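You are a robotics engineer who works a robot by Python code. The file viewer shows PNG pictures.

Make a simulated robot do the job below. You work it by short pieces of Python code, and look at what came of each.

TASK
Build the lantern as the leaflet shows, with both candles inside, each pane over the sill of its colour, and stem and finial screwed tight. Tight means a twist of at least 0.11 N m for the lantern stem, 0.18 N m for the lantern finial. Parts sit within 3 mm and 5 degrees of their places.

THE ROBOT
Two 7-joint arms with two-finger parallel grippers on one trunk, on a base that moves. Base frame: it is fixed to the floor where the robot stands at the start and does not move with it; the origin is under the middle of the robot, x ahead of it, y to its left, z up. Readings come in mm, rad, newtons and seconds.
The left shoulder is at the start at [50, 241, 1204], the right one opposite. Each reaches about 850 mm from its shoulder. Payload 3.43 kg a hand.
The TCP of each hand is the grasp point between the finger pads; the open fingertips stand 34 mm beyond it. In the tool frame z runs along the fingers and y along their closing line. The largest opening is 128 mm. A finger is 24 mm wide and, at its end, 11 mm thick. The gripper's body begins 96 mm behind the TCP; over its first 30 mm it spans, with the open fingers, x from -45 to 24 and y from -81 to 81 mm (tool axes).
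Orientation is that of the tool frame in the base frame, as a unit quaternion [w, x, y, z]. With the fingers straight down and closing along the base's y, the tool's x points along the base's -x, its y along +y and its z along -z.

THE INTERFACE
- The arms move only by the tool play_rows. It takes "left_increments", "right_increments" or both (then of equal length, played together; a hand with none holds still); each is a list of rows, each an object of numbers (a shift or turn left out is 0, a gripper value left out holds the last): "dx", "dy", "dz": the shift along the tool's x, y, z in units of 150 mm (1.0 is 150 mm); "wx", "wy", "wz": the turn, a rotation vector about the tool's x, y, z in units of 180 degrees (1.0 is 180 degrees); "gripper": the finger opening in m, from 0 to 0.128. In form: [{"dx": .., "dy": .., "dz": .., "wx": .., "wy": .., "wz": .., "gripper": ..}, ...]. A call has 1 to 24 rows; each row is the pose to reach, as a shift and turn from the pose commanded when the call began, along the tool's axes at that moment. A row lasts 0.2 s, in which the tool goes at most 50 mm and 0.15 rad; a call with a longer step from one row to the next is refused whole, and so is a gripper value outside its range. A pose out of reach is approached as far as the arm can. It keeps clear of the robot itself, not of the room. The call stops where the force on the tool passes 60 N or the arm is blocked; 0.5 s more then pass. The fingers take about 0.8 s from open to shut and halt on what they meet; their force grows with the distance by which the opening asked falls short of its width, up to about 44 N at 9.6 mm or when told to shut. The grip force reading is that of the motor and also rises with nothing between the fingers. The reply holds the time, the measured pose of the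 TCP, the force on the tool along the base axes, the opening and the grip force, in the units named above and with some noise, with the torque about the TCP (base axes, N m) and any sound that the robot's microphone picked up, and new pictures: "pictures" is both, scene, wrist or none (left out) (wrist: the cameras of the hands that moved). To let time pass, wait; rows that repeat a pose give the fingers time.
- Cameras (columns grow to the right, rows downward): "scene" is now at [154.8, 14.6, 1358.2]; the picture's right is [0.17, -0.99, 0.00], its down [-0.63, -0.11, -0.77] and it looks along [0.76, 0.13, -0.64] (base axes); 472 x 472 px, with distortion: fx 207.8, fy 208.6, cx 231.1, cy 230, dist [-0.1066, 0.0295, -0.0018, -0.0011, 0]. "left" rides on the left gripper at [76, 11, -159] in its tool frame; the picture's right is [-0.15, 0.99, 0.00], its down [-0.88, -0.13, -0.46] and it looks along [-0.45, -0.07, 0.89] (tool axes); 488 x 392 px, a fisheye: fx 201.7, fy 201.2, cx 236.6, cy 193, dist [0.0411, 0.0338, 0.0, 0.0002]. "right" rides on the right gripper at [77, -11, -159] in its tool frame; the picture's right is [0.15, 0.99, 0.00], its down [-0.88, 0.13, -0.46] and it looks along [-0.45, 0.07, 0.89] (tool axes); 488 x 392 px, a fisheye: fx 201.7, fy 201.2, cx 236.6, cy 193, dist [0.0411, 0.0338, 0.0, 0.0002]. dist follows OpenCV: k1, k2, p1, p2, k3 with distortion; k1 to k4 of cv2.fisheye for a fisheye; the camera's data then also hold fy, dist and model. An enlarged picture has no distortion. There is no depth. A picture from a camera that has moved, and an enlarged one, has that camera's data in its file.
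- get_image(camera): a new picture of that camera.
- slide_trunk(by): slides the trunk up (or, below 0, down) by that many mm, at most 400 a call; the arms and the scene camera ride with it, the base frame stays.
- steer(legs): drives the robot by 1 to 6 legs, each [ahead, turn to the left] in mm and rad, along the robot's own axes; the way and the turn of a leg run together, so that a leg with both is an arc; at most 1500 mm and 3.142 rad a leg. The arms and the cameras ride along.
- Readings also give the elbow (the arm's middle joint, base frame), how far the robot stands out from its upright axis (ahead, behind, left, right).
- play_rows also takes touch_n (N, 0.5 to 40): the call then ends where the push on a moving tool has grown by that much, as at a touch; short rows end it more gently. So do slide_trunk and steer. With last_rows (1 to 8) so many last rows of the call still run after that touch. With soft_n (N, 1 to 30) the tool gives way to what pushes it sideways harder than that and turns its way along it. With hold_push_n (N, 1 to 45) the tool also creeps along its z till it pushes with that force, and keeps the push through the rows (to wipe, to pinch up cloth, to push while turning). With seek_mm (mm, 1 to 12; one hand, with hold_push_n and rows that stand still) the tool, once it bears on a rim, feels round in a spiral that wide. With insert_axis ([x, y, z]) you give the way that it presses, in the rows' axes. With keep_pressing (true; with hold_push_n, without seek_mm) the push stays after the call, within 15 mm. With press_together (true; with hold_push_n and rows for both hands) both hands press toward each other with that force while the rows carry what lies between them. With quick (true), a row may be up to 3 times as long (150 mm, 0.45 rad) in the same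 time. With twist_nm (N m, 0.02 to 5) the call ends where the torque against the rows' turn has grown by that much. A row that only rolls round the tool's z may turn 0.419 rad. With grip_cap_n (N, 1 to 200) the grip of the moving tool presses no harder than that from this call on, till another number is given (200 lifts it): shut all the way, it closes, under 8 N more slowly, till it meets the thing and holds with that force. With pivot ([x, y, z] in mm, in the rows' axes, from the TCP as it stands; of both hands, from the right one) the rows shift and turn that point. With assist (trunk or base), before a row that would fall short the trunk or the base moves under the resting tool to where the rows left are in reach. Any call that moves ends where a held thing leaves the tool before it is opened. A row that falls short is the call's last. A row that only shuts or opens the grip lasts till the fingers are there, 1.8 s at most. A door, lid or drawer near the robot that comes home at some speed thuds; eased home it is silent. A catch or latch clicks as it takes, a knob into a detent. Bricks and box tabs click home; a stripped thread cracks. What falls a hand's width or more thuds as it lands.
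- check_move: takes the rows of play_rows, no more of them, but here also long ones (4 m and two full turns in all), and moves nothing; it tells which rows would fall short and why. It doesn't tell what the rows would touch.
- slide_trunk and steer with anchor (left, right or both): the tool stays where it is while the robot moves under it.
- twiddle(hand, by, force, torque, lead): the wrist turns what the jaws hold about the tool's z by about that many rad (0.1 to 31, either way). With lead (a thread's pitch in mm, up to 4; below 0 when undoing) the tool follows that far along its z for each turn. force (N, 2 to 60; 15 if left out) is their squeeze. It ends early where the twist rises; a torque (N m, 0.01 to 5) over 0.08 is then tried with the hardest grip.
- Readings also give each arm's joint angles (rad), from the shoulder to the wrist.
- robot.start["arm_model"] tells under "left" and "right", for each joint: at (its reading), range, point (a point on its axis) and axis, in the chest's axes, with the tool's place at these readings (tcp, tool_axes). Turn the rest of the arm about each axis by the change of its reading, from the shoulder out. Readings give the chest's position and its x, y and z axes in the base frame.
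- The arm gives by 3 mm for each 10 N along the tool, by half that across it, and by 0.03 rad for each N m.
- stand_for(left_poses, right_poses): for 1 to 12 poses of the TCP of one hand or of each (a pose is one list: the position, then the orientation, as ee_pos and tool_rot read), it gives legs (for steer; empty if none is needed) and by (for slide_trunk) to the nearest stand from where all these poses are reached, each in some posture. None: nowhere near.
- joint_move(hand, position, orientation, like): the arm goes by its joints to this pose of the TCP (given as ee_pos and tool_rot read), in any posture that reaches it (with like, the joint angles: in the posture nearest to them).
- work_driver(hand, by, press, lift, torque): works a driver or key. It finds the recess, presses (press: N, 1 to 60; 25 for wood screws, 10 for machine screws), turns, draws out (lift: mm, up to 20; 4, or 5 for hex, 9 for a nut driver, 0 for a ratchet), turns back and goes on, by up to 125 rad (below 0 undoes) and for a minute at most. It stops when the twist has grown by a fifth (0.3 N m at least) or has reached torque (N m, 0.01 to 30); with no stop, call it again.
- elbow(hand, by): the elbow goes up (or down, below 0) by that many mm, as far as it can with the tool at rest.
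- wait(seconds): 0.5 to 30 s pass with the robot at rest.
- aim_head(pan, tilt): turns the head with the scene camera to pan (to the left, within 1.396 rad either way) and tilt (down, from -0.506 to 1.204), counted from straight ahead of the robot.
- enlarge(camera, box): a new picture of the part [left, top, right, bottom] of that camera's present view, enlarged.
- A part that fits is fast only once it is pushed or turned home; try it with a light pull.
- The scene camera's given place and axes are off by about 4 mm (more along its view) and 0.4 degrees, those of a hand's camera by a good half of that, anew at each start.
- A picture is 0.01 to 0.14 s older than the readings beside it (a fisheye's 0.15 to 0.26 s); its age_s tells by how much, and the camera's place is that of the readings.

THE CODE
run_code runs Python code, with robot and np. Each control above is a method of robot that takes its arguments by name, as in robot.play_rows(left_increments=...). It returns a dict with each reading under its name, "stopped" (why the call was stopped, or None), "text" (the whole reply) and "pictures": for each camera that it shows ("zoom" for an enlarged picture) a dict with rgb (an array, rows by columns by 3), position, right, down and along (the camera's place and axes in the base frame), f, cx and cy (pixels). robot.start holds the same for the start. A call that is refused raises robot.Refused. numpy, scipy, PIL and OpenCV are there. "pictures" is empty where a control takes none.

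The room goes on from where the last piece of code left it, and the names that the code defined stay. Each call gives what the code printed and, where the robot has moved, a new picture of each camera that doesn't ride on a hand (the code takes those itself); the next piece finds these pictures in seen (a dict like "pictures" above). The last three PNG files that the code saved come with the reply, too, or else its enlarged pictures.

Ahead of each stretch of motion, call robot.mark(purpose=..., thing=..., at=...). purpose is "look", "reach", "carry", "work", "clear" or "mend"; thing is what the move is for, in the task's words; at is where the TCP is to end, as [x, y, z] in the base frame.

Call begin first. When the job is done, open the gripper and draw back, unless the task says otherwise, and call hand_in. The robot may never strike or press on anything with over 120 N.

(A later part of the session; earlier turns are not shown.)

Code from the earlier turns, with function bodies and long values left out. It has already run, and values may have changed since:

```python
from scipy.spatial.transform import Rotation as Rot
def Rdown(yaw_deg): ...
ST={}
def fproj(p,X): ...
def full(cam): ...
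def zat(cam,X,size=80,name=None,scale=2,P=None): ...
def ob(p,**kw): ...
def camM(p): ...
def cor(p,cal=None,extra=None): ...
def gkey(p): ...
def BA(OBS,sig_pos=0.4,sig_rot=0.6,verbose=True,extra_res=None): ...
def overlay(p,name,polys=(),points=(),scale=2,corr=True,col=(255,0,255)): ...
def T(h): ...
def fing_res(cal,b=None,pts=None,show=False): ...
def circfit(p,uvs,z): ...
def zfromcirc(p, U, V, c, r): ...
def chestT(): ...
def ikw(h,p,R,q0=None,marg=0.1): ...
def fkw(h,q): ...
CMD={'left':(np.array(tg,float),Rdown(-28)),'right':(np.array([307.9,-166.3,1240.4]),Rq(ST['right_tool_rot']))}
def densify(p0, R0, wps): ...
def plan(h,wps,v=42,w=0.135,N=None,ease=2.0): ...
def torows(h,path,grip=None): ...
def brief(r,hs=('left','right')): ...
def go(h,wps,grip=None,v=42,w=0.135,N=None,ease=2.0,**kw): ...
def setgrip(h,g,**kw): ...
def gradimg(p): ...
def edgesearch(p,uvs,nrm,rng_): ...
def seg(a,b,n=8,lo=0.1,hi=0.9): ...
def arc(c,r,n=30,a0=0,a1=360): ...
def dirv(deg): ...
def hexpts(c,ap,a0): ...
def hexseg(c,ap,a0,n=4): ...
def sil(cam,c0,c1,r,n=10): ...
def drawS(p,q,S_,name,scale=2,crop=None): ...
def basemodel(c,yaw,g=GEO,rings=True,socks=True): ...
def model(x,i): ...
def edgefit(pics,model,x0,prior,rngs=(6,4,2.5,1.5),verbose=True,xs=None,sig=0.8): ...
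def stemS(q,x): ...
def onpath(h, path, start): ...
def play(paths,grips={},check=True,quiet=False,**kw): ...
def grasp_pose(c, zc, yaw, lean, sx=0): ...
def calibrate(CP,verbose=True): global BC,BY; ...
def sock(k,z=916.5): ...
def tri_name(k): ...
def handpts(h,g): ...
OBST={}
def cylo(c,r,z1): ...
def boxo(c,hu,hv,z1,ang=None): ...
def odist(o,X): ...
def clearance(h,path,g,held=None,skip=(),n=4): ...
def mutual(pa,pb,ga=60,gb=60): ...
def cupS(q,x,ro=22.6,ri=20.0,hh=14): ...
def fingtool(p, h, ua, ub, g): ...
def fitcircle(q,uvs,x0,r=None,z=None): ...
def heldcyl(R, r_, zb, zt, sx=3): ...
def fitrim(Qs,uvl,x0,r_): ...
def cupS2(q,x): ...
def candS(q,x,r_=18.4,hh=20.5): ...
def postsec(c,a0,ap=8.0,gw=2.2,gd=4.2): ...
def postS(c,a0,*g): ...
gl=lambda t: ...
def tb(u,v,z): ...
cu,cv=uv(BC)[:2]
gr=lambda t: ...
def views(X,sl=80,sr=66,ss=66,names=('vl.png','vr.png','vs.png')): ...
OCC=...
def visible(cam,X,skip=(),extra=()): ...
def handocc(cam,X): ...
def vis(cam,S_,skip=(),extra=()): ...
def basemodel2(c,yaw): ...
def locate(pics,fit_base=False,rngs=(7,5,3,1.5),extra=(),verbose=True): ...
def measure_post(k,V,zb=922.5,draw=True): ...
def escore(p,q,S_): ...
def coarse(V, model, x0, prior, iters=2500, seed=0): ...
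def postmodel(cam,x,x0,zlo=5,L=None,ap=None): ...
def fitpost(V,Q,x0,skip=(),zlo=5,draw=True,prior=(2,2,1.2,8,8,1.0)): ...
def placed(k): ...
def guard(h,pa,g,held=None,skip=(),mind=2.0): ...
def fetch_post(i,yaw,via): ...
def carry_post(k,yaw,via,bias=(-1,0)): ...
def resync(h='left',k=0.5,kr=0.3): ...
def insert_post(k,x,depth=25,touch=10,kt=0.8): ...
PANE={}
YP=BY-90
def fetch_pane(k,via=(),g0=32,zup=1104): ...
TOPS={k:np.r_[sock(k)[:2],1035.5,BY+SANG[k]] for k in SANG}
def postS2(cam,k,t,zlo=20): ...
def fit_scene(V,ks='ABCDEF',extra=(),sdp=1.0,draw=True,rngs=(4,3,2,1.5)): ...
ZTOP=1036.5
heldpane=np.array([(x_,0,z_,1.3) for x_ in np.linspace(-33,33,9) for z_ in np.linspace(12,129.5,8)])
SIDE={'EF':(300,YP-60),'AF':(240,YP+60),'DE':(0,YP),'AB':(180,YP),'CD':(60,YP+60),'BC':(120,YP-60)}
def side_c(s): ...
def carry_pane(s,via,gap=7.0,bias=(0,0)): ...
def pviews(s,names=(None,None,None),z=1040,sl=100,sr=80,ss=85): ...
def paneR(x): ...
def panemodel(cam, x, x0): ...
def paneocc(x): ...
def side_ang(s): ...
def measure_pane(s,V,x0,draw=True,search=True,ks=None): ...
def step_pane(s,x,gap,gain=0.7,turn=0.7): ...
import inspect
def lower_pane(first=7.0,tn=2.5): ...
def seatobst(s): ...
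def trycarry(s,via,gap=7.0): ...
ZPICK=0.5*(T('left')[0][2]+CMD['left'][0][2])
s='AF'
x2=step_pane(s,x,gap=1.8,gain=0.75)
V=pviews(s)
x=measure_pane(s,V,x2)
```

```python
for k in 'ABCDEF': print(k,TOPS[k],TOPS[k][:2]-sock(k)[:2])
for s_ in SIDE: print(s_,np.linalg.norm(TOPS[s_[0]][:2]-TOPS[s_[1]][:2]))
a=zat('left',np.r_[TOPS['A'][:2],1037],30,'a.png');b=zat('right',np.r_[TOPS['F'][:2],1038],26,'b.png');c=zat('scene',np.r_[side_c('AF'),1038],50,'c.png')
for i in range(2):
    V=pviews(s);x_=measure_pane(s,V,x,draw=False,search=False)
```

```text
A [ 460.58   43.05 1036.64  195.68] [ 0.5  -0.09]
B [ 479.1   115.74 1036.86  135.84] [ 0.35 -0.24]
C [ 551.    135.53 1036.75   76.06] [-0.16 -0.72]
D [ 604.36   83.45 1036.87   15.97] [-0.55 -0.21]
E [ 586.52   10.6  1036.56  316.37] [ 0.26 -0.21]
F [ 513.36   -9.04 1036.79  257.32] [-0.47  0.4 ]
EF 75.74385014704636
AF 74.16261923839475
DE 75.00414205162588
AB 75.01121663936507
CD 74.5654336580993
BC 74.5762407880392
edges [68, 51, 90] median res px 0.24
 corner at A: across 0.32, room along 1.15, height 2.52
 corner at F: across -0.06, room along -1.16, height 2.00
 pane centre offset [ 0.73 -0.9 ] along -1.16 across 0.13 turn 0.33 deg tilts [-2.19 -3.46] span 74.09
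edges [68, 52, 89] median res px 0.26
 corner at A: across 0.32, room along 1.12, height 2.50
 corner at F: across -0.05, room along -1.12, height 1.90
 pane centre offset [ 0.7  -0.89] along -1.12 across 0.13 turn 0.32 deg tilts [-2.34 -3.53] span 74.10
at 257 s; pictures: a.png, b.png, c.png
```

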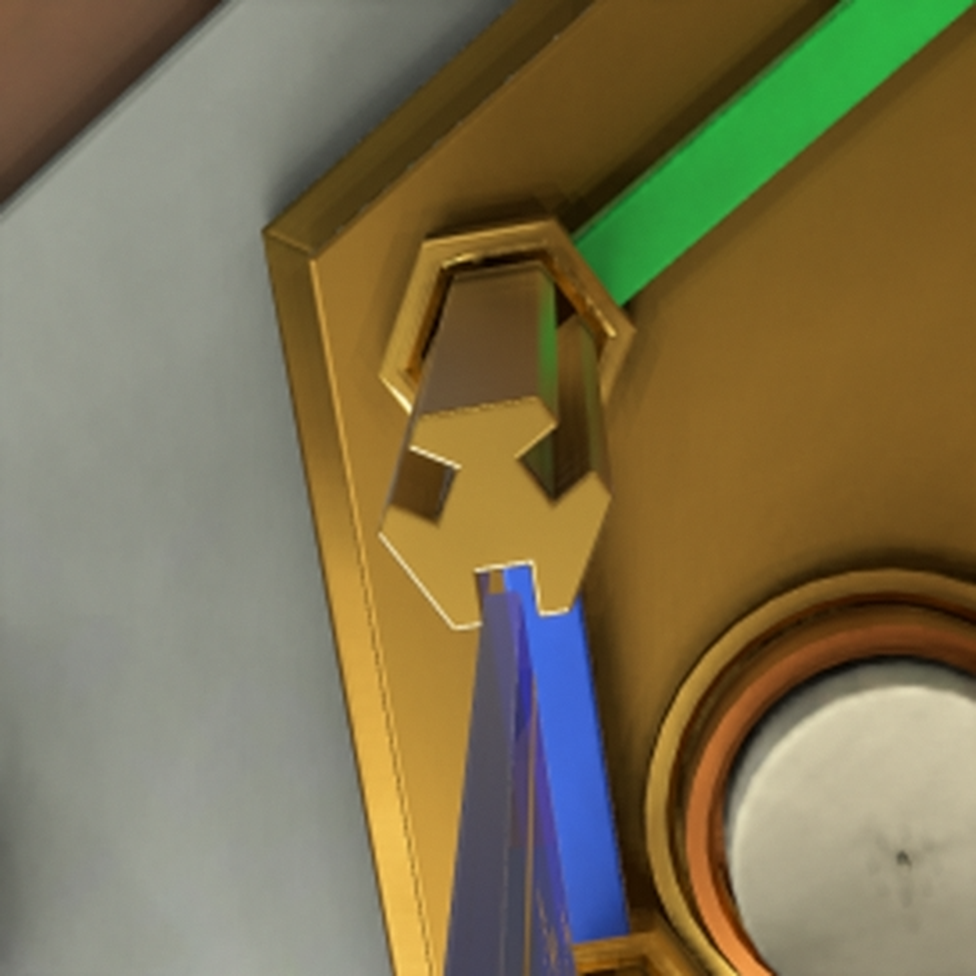

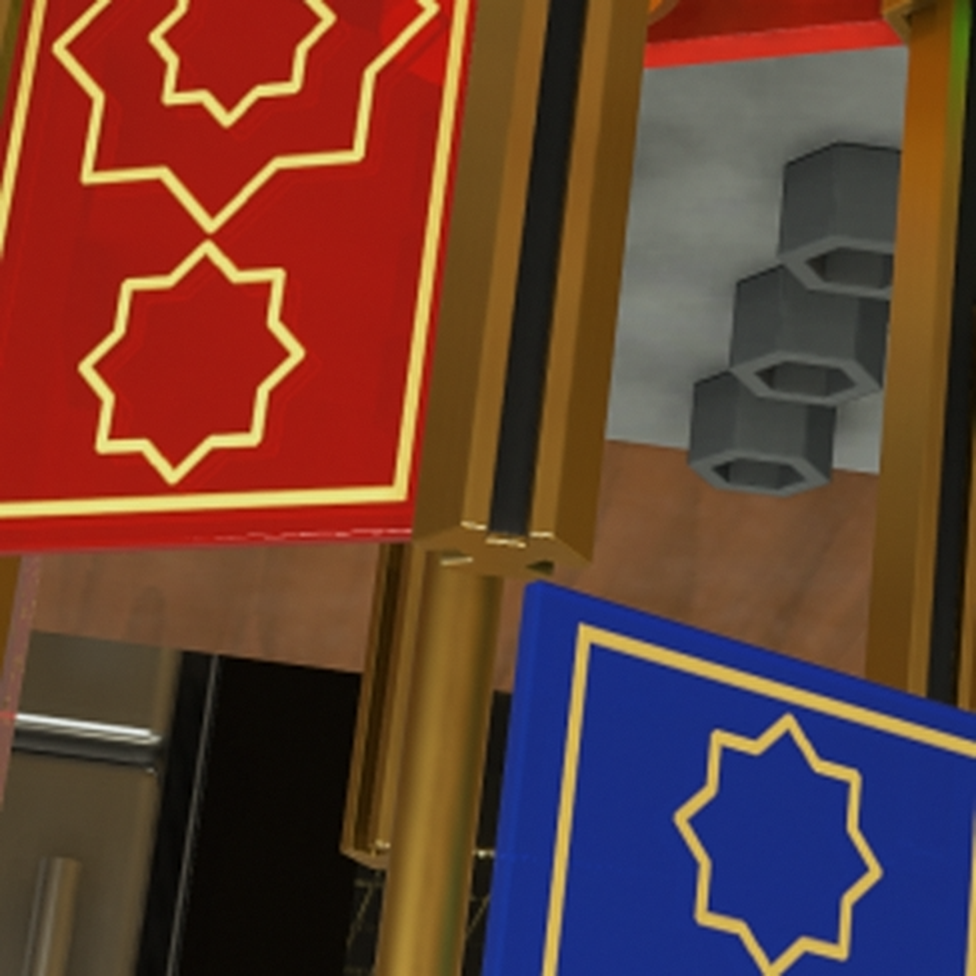

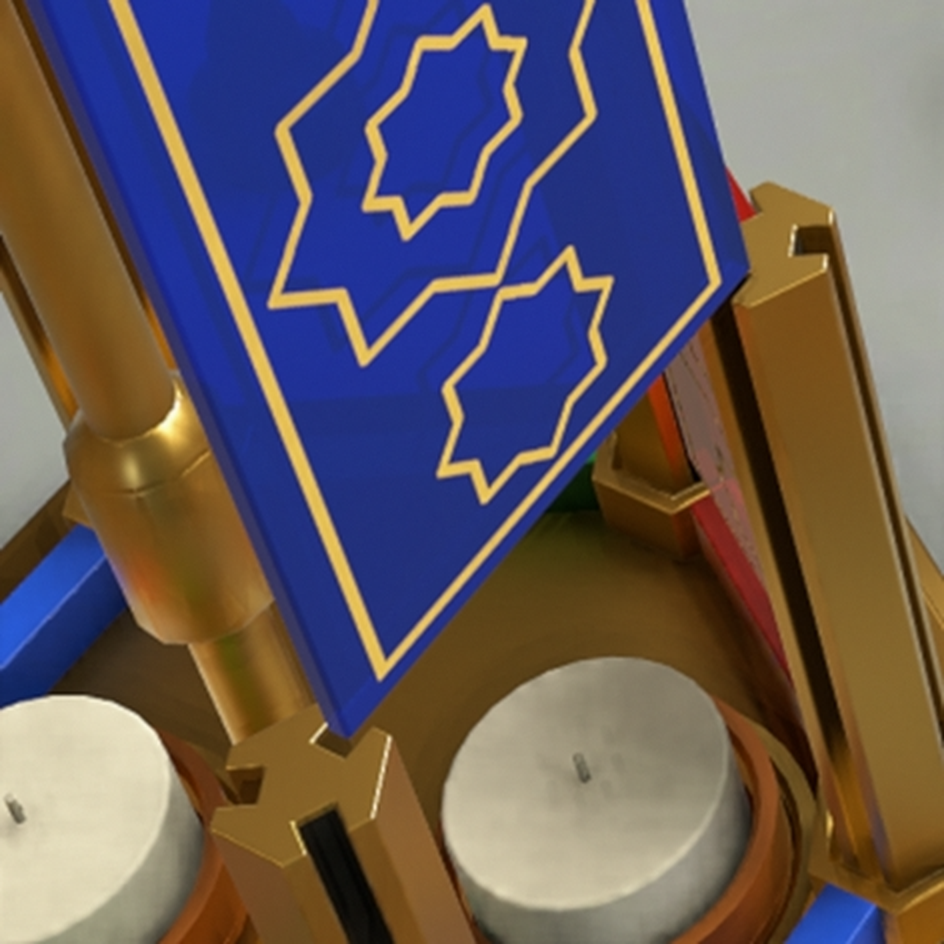

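```python
def side_axes(s):
    d=TOPS[s[0]][:2]-TOPS[s[1]][:2];es=np.r_[d/np.linalg.norm(d),0];return es,np.array([-es[1],es[0],0])
def panepose(s,al=0,ac=0,dz=0,tilt=0,turn=0,base=None):
    # tilt>0 lowers the corner at s[0]; about the middle of the lower edge
    p,R=base or CMD['left'];es,en=side_axes(s);piv=p+R@[0,0,ZPICK-887.0]
    D=Rot.from_rotvec(en*tilt).as_matrix()@Rot.from_euler('z',turn,degrees=True).as_matrix()
    return piv+al*es+ac*en+[0,0,dz]+D@(p-piv),D@R
def panex(s,x,al=0,ac=0,dz=0,tilt=0,turn=0):
    es,en=side_axes(s);x2=x.copy();x2[:3]+=al*es+ac*en+[0,0,dz];x2[3]+=turn;return x2
es,en=side_axes(s);print(es,en,Rot.from_rotvec(en*0.038).apply(es*33), paneR(x))
```

```text
[-0.71  0.7   0.  ] [-0.7  -0.71  0.  ] [-23.43  23.21  -1.25] [[-0.71 -0.7  -0.  ]
 [ 0.7  -0.71 -0.  ]
 [ 0.   -0.    1.  ]]
at 257 s; pictures: none, as the robot has not moved
```

```python
x=x_
w1=panepose(s,al=0,ac=-0.1,dz=-0.5,tilt=0.038,turn=-0.2);w2=panepose(s,al=0,ac=-0.1,dz=-2.0,tilt=0.038,turn=-0.2)
r=go('left',[(*w1,0.6),w2],v=1.8,w=0.02,ease=0.7,touch_n=2.5)
x2=panex(s,x,0,-0.1,-2.0,turn=-0.2);x2[4]+=38
V=pviews(s);x=measure_pane(s,V,x2)
```

```text
left pos [ 482.5   20.7 1164. ] err [ 0.33 -0.07 -1.28] rot err mrad [ 4.5 -0.5  4.1] F [-0.1, -0.2, -1.2] M [0.02, -0.01, -0.01] w 1.7 gf 43.8 q [ 2.29  0.81 -1.76  2.01  2.13 -1.65  0.9 ]
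t 258.2 chest [80.5, 35.5, 1212.7] | left joints allow a turn about the tool's z of: [4.014, -2.443]
edges [68, 54, 92] median res px 0.25
 corner at A: across 0.15, room along 0.59, height -0.51
 corner at F: across -0.18, room along -0.53, height 1.62
 pane centre offset [ 0.41 -0.38] along -0.56 across -0.01 turn 0.28 deg tilts [39.42 -2.74] span 74.10
at 258 s; pictures: scene, o0.png, o1.png, o2.png
```

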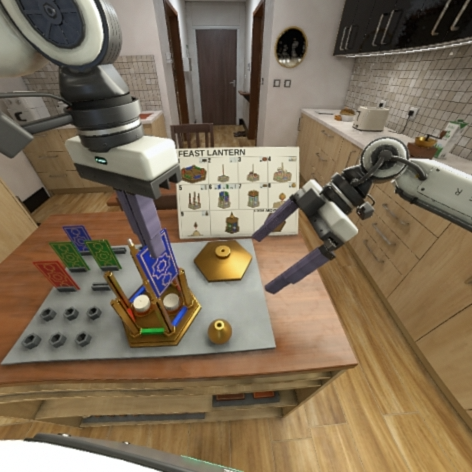

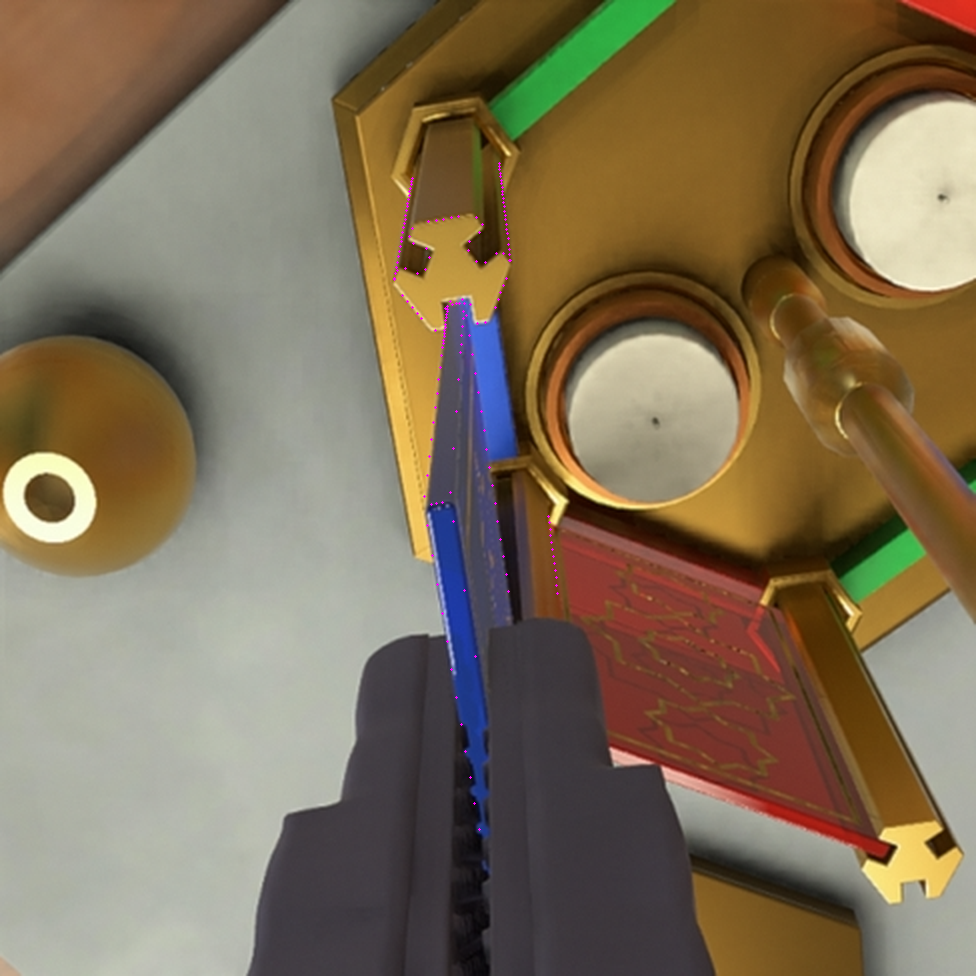

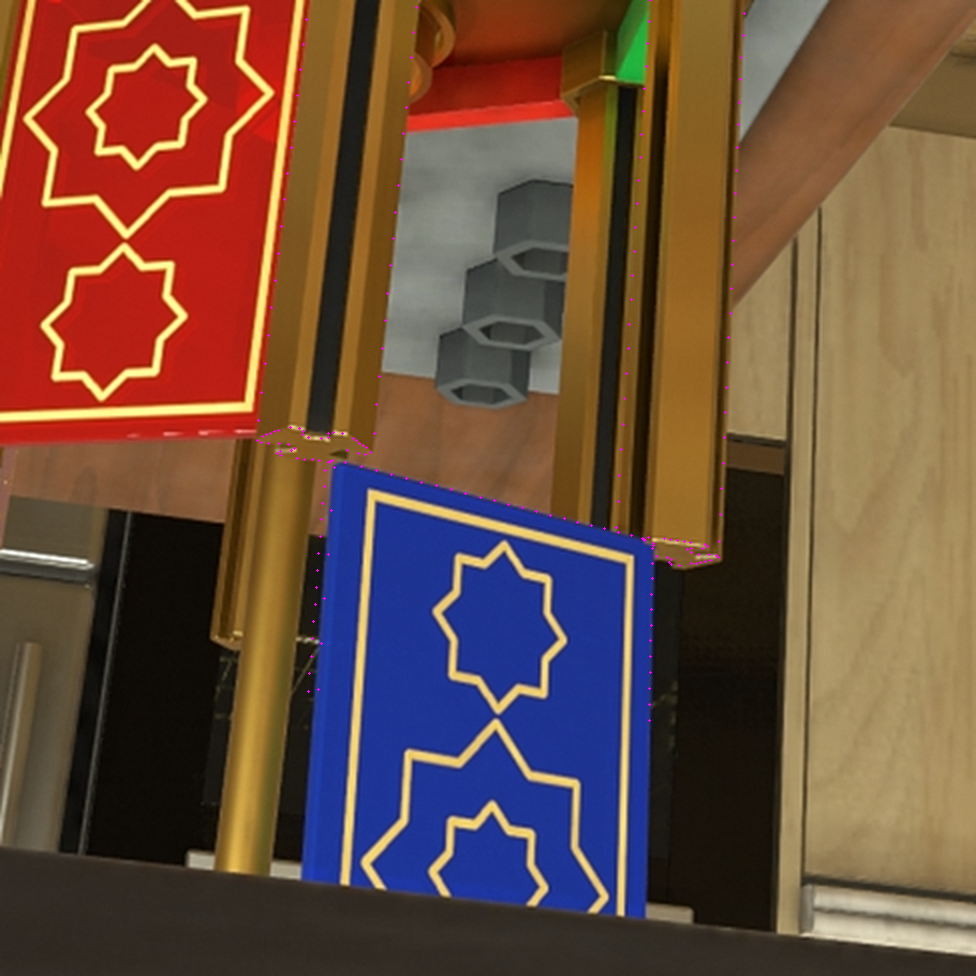

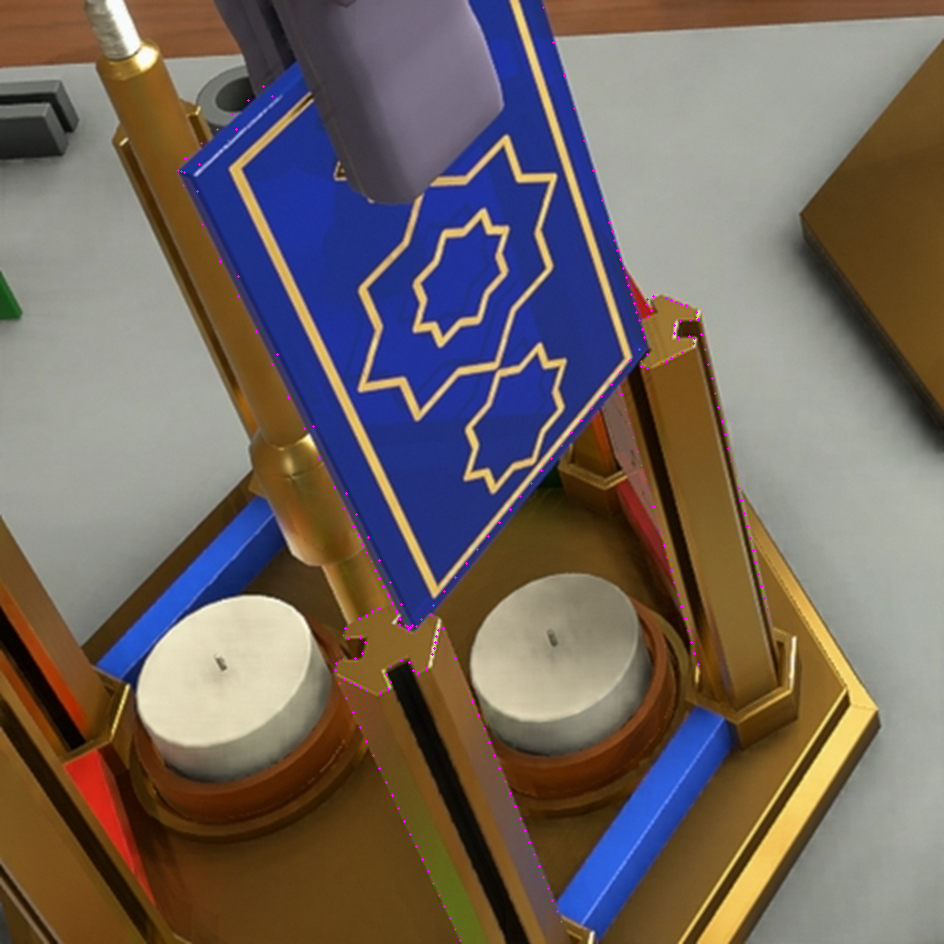

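```python
def lower2(head=(),tn=2.5):
    # head: first poses, then straight down from the last of them to the sill
    p,R=head[-1] if head else CMD['left'];zt=ZPICK+29.5
    robot.mark(purpose='carry',thing='pane',at=[float(a) for a in np.r_[p[:2],zt].round()])
    zs=list(p[2]-np.cumsum([4,6] if head else [1.0,1.2,1.5,2.0,3,4,5]));z=zs[-1]
    while z-15>zt+10: z-=15;zs.append(z)
    zs+=list(np.linspace(z,zt+2.5,3)[1:])+[zt+1.0,zt-0.3,zt-1.6,zt-2.8]
    pa=[(q,R_,0) for q,R_ in head]+[(np.r_[p[:2],z],R,0) for z in zs];print(len(pa),'rows')
    r=play({'left':pa},touch_n=tn);print('TCP',T('left')[0],'expected',zt)
    return r
head=[panepose(s,al=a_,dz=z_,tilt=t_) for a_,z_,t_ in[(0.3,-0.5,0),(1.0,-0.8,0),(1.25,-1.0,0),(1.25,-1.9,0),(1.25,-3.0,0),(1.15,-4.6,-0.008),(1.0,-6.5,-0.018),(0.9,-9,-0.029),(0.8,-12,-0.038)]]
r=lower2(head)
X=np.r_[side_c(s),980]
a=zat('right',X,150,'a.png');b=zat('scene',X,120,'b.png');c=zat('left',X,170,'c.png')
```

```text
22 rows
left pos [ 483.6   17.7 1045.8] err [-1.5  -0.18  0.  ] rot err mrad [ 0.  -0.  -0.4] F [0.0, 0.1, -0.1] M [0.03, -0.02, 0.02] w 1.7 gf 43.8 q [ 2.07  0.82 -1.9   2.15  1.88 -1.44  0.97]
t 265.3 chest [80.1, 35.4, 1214.4] | left joints allow a turn about the tool's z of: [4.014, -2.094] ; stopped in row 21 (left hand): the force on the tool changed by as much as was asked; the commanded pose now lies on the row's line, as far along as the tool got
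TCP [ 483.6   17.7 1045.8] expected 1045.85
at 265 s; pictures: scene, a.png, b.png, c.png
```

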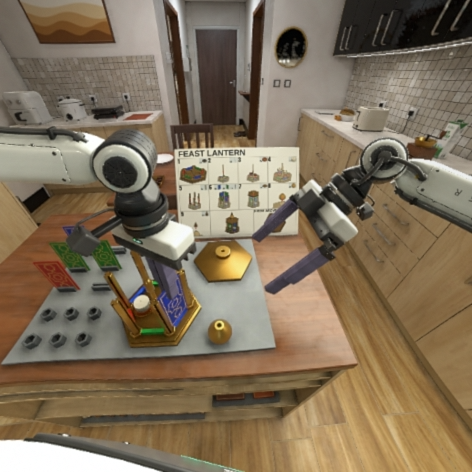

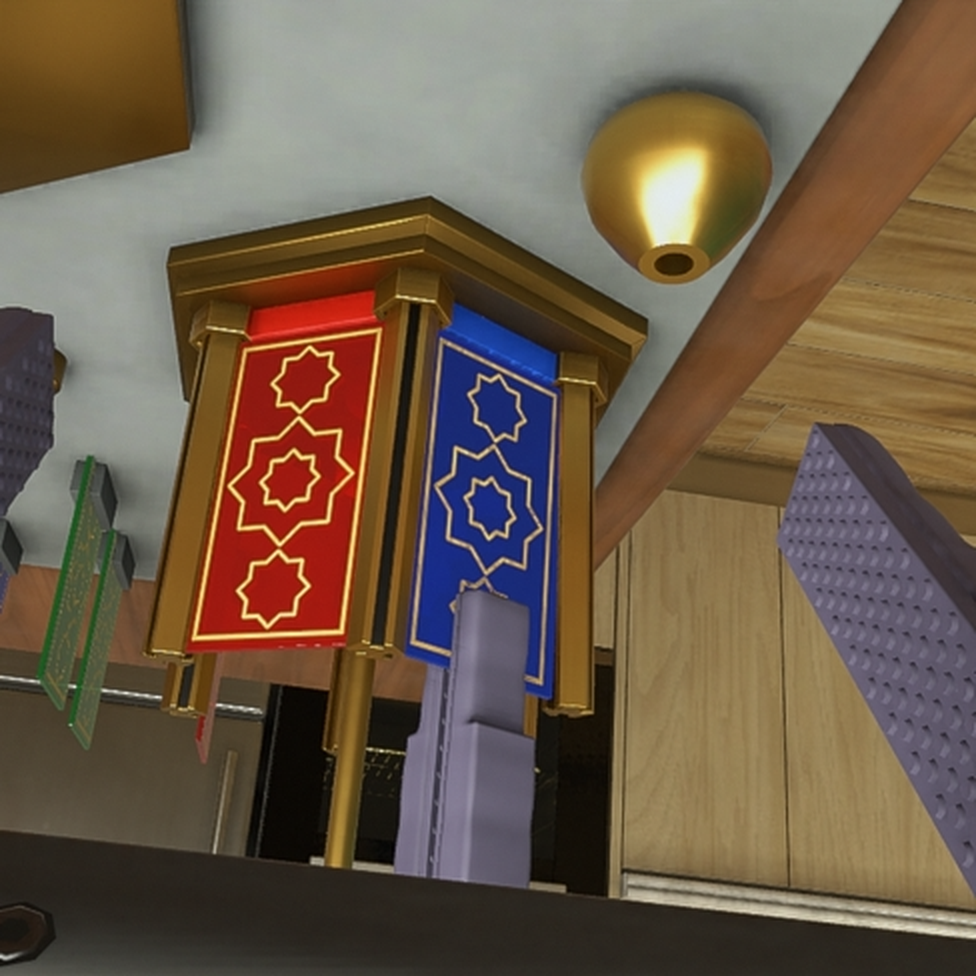

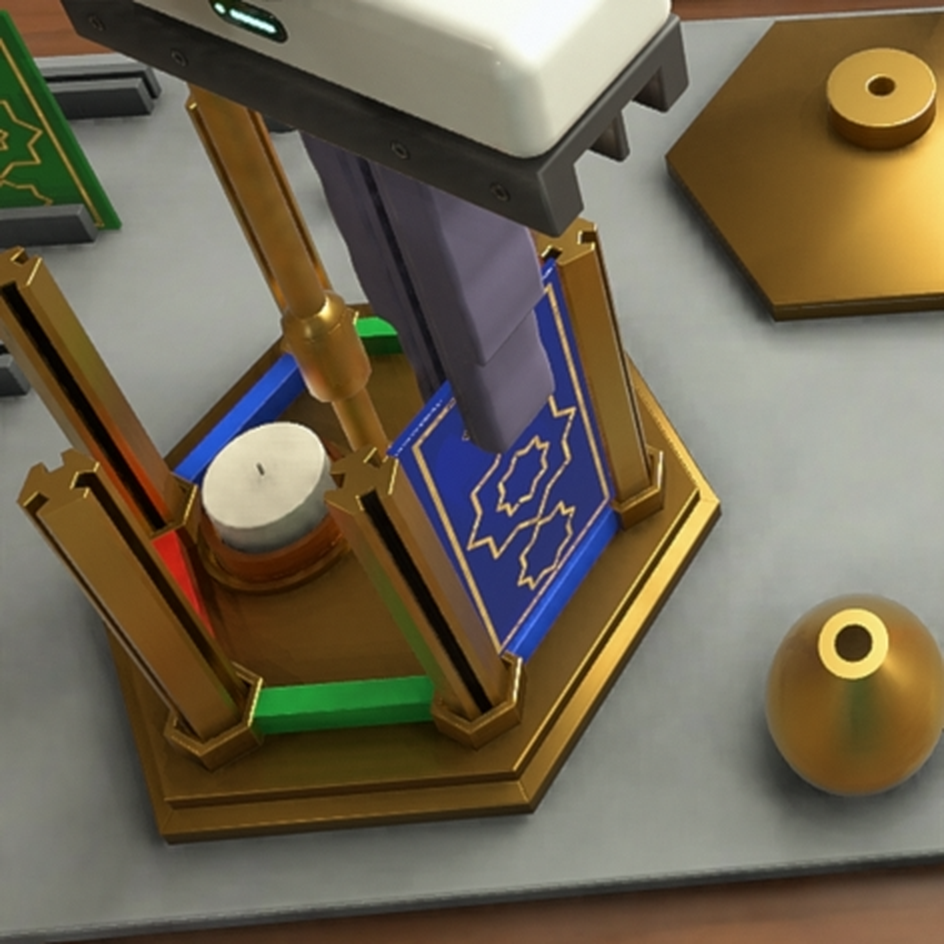

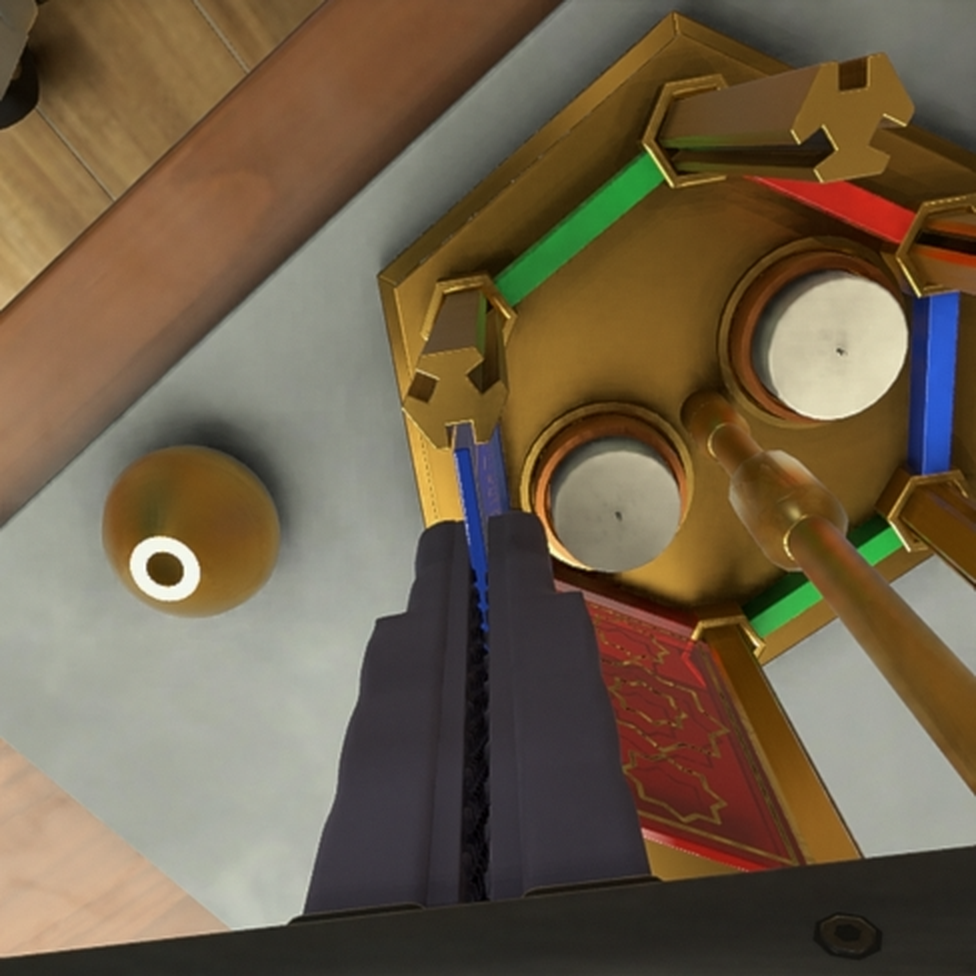

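```python
robot.mark(purpose='clear',thing='pane',at=[484,18,1104])
setgrip('left',14)
X=np.r_[side_c(s),1000]
a=zat('right',X,100,'a.png');b=zat('scene',X,90,'b.png');c=zat('left',np.r_[TOPS['A'][:2],1037],80,'c.png')
```

```text
left pos [ 483.5   17.7 1045.8] err [-1.6  -0.18  0.  ] rot err mrad [ 0.  -0.  -0.4] F [0.6, -0.6, -1.1] M [-0.03, -0.01, 0.01] w 13.8 gf 0.1 q [ 2.07  0.82 -1.9   2.15  1.88 -1.44  0.97]
t 266.1 chest [80.1, 35.4, 1214.4] | left joints allow a turn about the tool's z of: [4.014, -2.094]
at 266 s; pictures: scene, a.png, b.png, c.png
```

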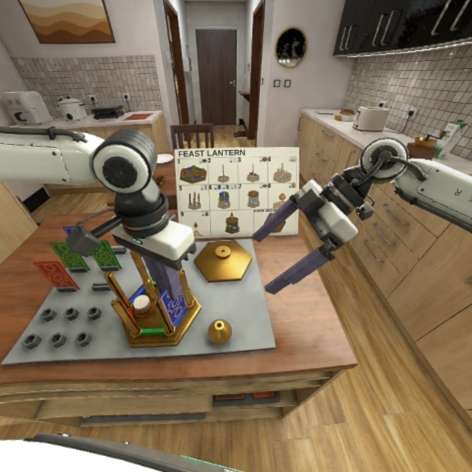

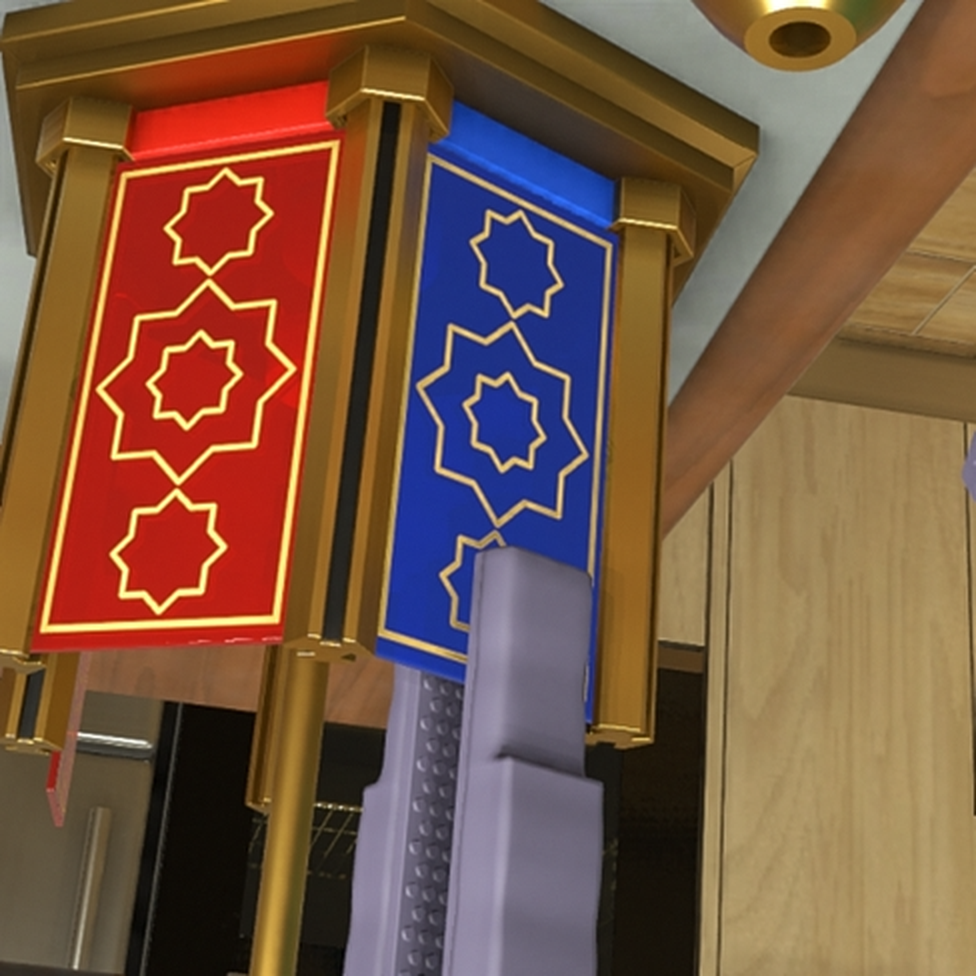

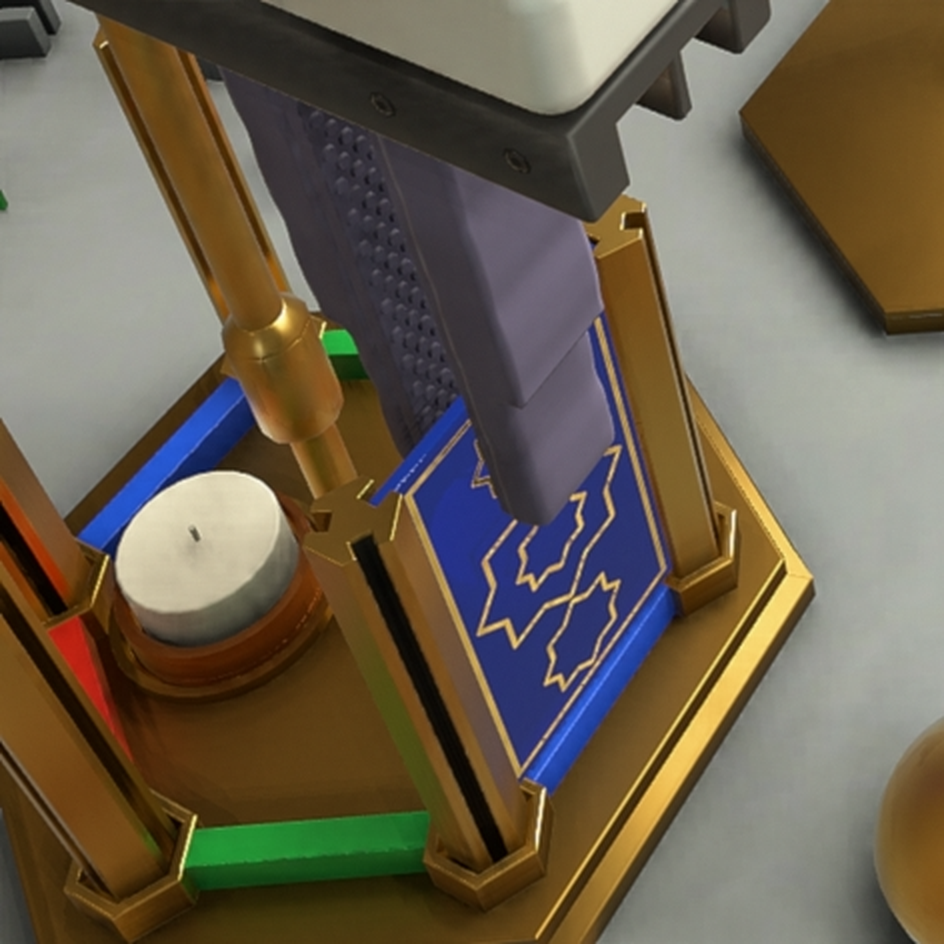

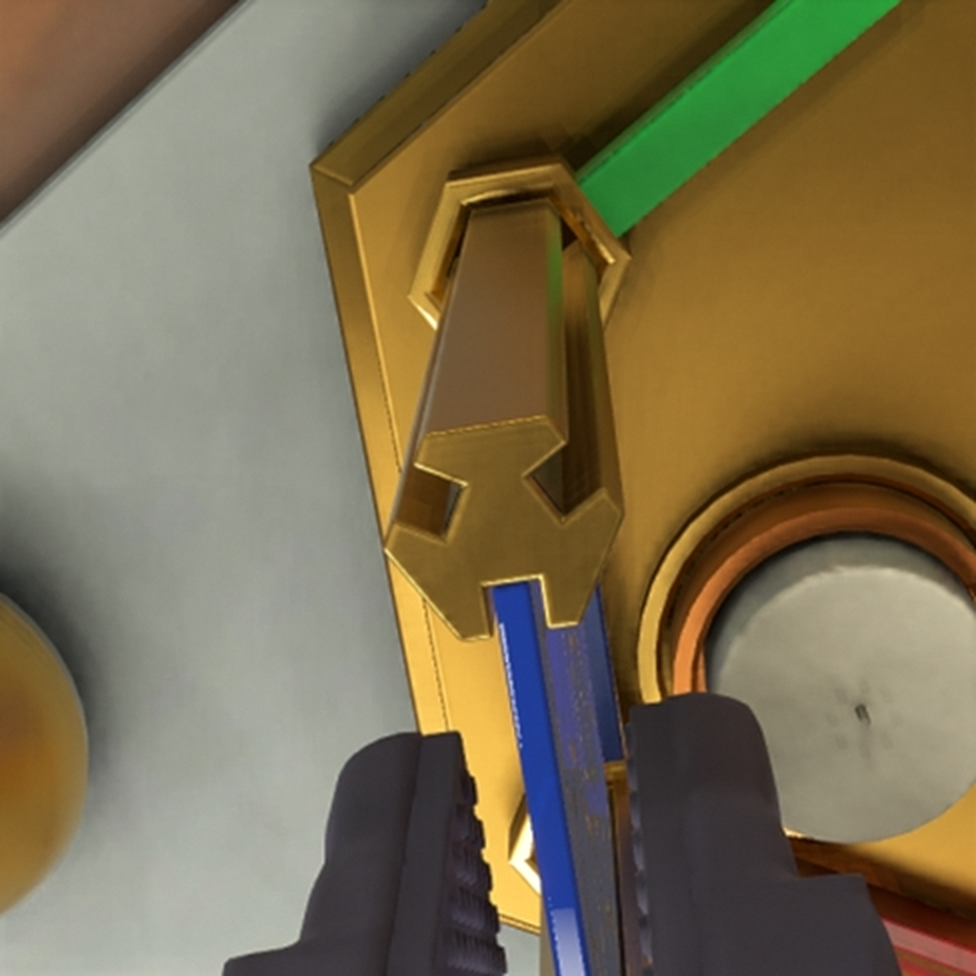

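```python
seatobst('AF')
off2=tb(-0.6,0,0)-tb(0,0,0)
for k in('r2','g1','g2','b2'): PANE[k]=PANE[k]+off2
try:
    fetch_pane('g1',via=[(cu+50,cv-48)],g0=22)
except RuntimeError as e: print(e)
X=np.r_[PANE['g1'][:2],985]
a=zat('left',X,120,'a.png');c=zat('right',np.r_[side_c('AF'),980],130,'c.png')
```

```text
16 rows; nearest [('g1', (5.8, 3.91)), ('pAF', (8.8, 0.21)), ('PA', (16.6, 0.7)), ('stem', (16.9, 0.21))]
left pos [ 715.5  196.1 1016.2] err [-0.6  -0.01 -0.3 ] rot err mrad [1.6 1.2 2.6] F [0.4, -0.7, -0.7] M [-0.02, -0.03, -0.01] w 22.0 gf 0.0 q [ 1.86  1.16 -1.84  1.47  1.69 -1.58 -1.02]
t 269.7 chest [80.1, 35.4, 1214.9] | left joints allow a turn about the tool's z of: [1.92, -4.014]
at 270 s; pictures: scene, a.png, c.png
```

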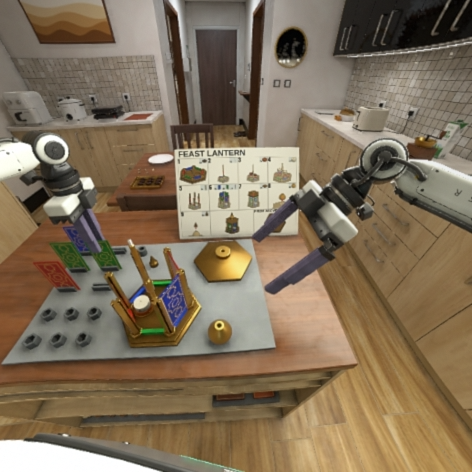

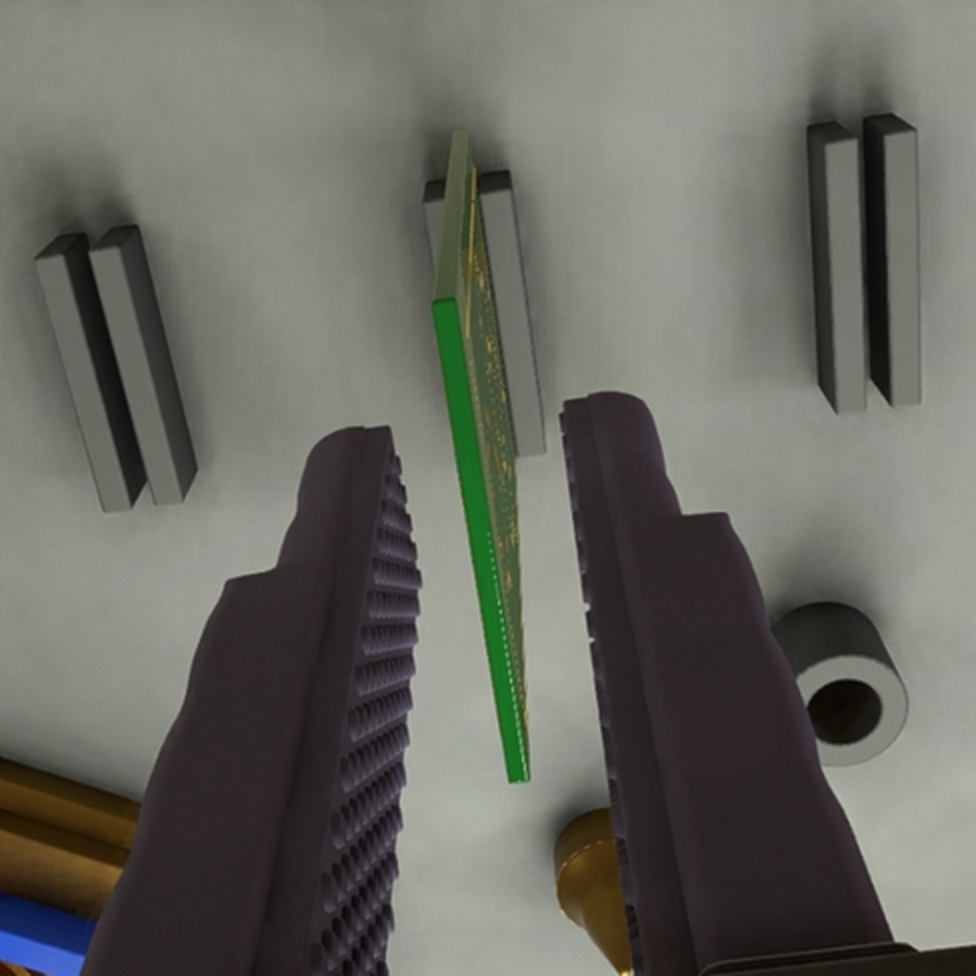

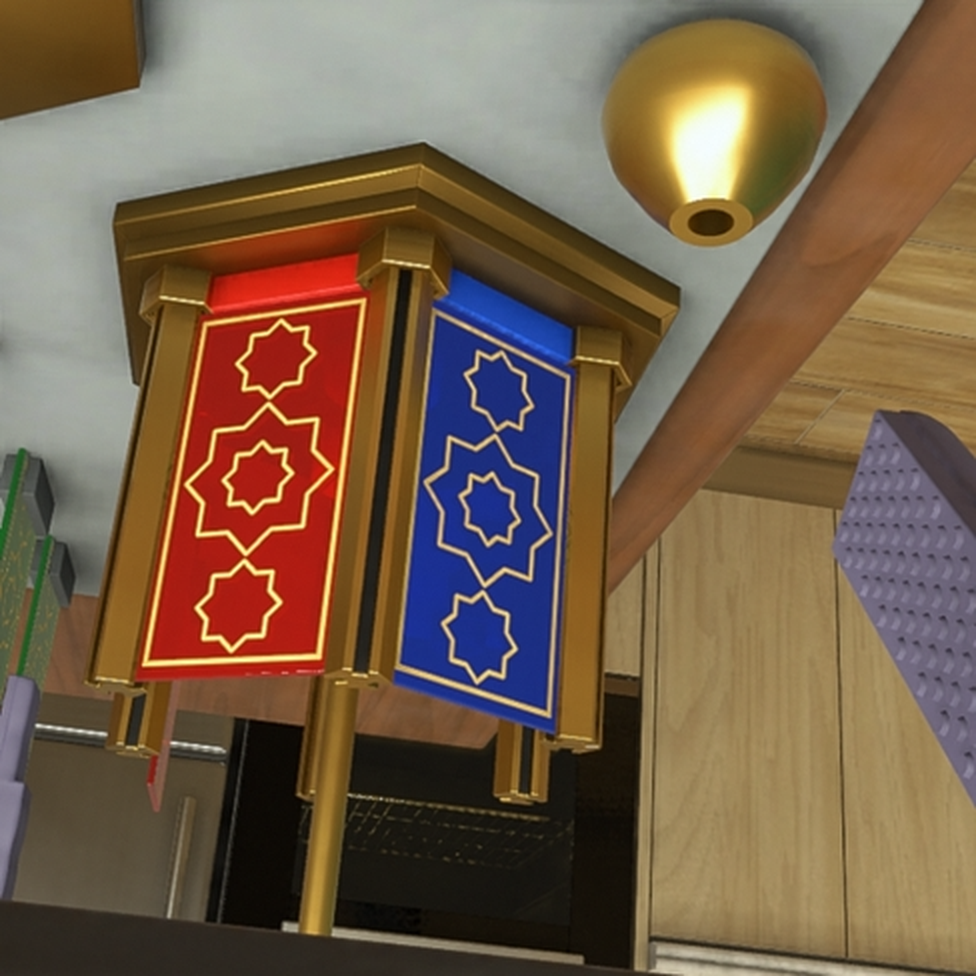

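```python
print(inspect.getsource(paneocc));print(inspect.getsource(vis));print(type(OCC), list(OCC)[:20] if isinstance(OCC,dict) else len(OCC))
def grip_pane(k):
    global ZPICK
    robot.mark(purpose='reach',thing='pane',at=[float(a) for a in CMD['left'][0].round()])
    r=setgrip('left',0);ZPICK=0.5*(T('left')[0][2]+CMD['left'][0][2]);del OBST[k];print('ZPICK',ZPICK)
    assert 0.8<ST['left_grip_width']<3
grip_pane('g1')
s='DE'
carry_pane(s,[])
V=pviews(s)
x=measure_pane(s,V,[*side_c(s),ZTOP+7,side_ang(s),0,0])
```

```text
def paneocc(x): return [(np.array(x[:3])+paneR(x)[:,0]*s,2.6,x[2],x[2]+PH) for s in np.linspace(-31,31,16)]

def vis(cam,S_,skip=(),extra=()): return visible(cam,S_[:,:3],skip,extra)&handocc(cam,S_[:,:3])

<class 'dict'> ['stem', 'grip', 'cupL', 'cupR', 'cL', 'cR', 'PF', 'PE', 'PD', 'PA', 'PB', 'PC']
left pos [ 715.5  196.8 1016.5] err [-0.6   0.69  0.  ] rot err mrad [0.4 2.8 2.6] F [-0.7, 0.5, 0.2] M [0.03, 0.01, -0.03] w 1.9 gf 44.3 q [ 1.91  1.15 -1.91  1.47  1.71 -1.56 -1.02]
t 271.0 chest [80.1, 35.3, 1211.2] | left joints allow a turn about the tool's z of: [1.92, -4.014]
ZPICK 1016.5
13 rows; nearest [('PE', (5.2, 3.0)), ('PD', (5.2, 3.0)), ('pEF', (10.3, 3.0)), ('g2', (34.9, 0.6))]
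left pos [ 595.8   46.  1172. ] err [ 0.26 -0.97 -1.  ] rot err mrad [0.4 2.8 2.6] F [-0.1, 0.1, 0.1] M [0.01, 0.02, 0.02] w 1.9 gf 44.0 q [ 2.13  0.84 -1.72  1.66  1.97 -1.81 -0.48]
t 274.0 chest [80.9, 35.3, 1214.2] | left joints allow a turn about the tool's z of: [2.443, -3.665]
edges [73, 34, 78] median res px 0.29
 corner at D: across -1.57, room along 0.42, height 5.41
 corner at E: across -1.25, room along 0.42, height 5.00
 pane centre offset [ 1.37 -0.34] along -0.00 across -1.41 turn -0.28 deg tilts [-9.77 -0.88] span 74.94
at 274 s; pictures: scene, o0.png, o1.png, o2.png
```

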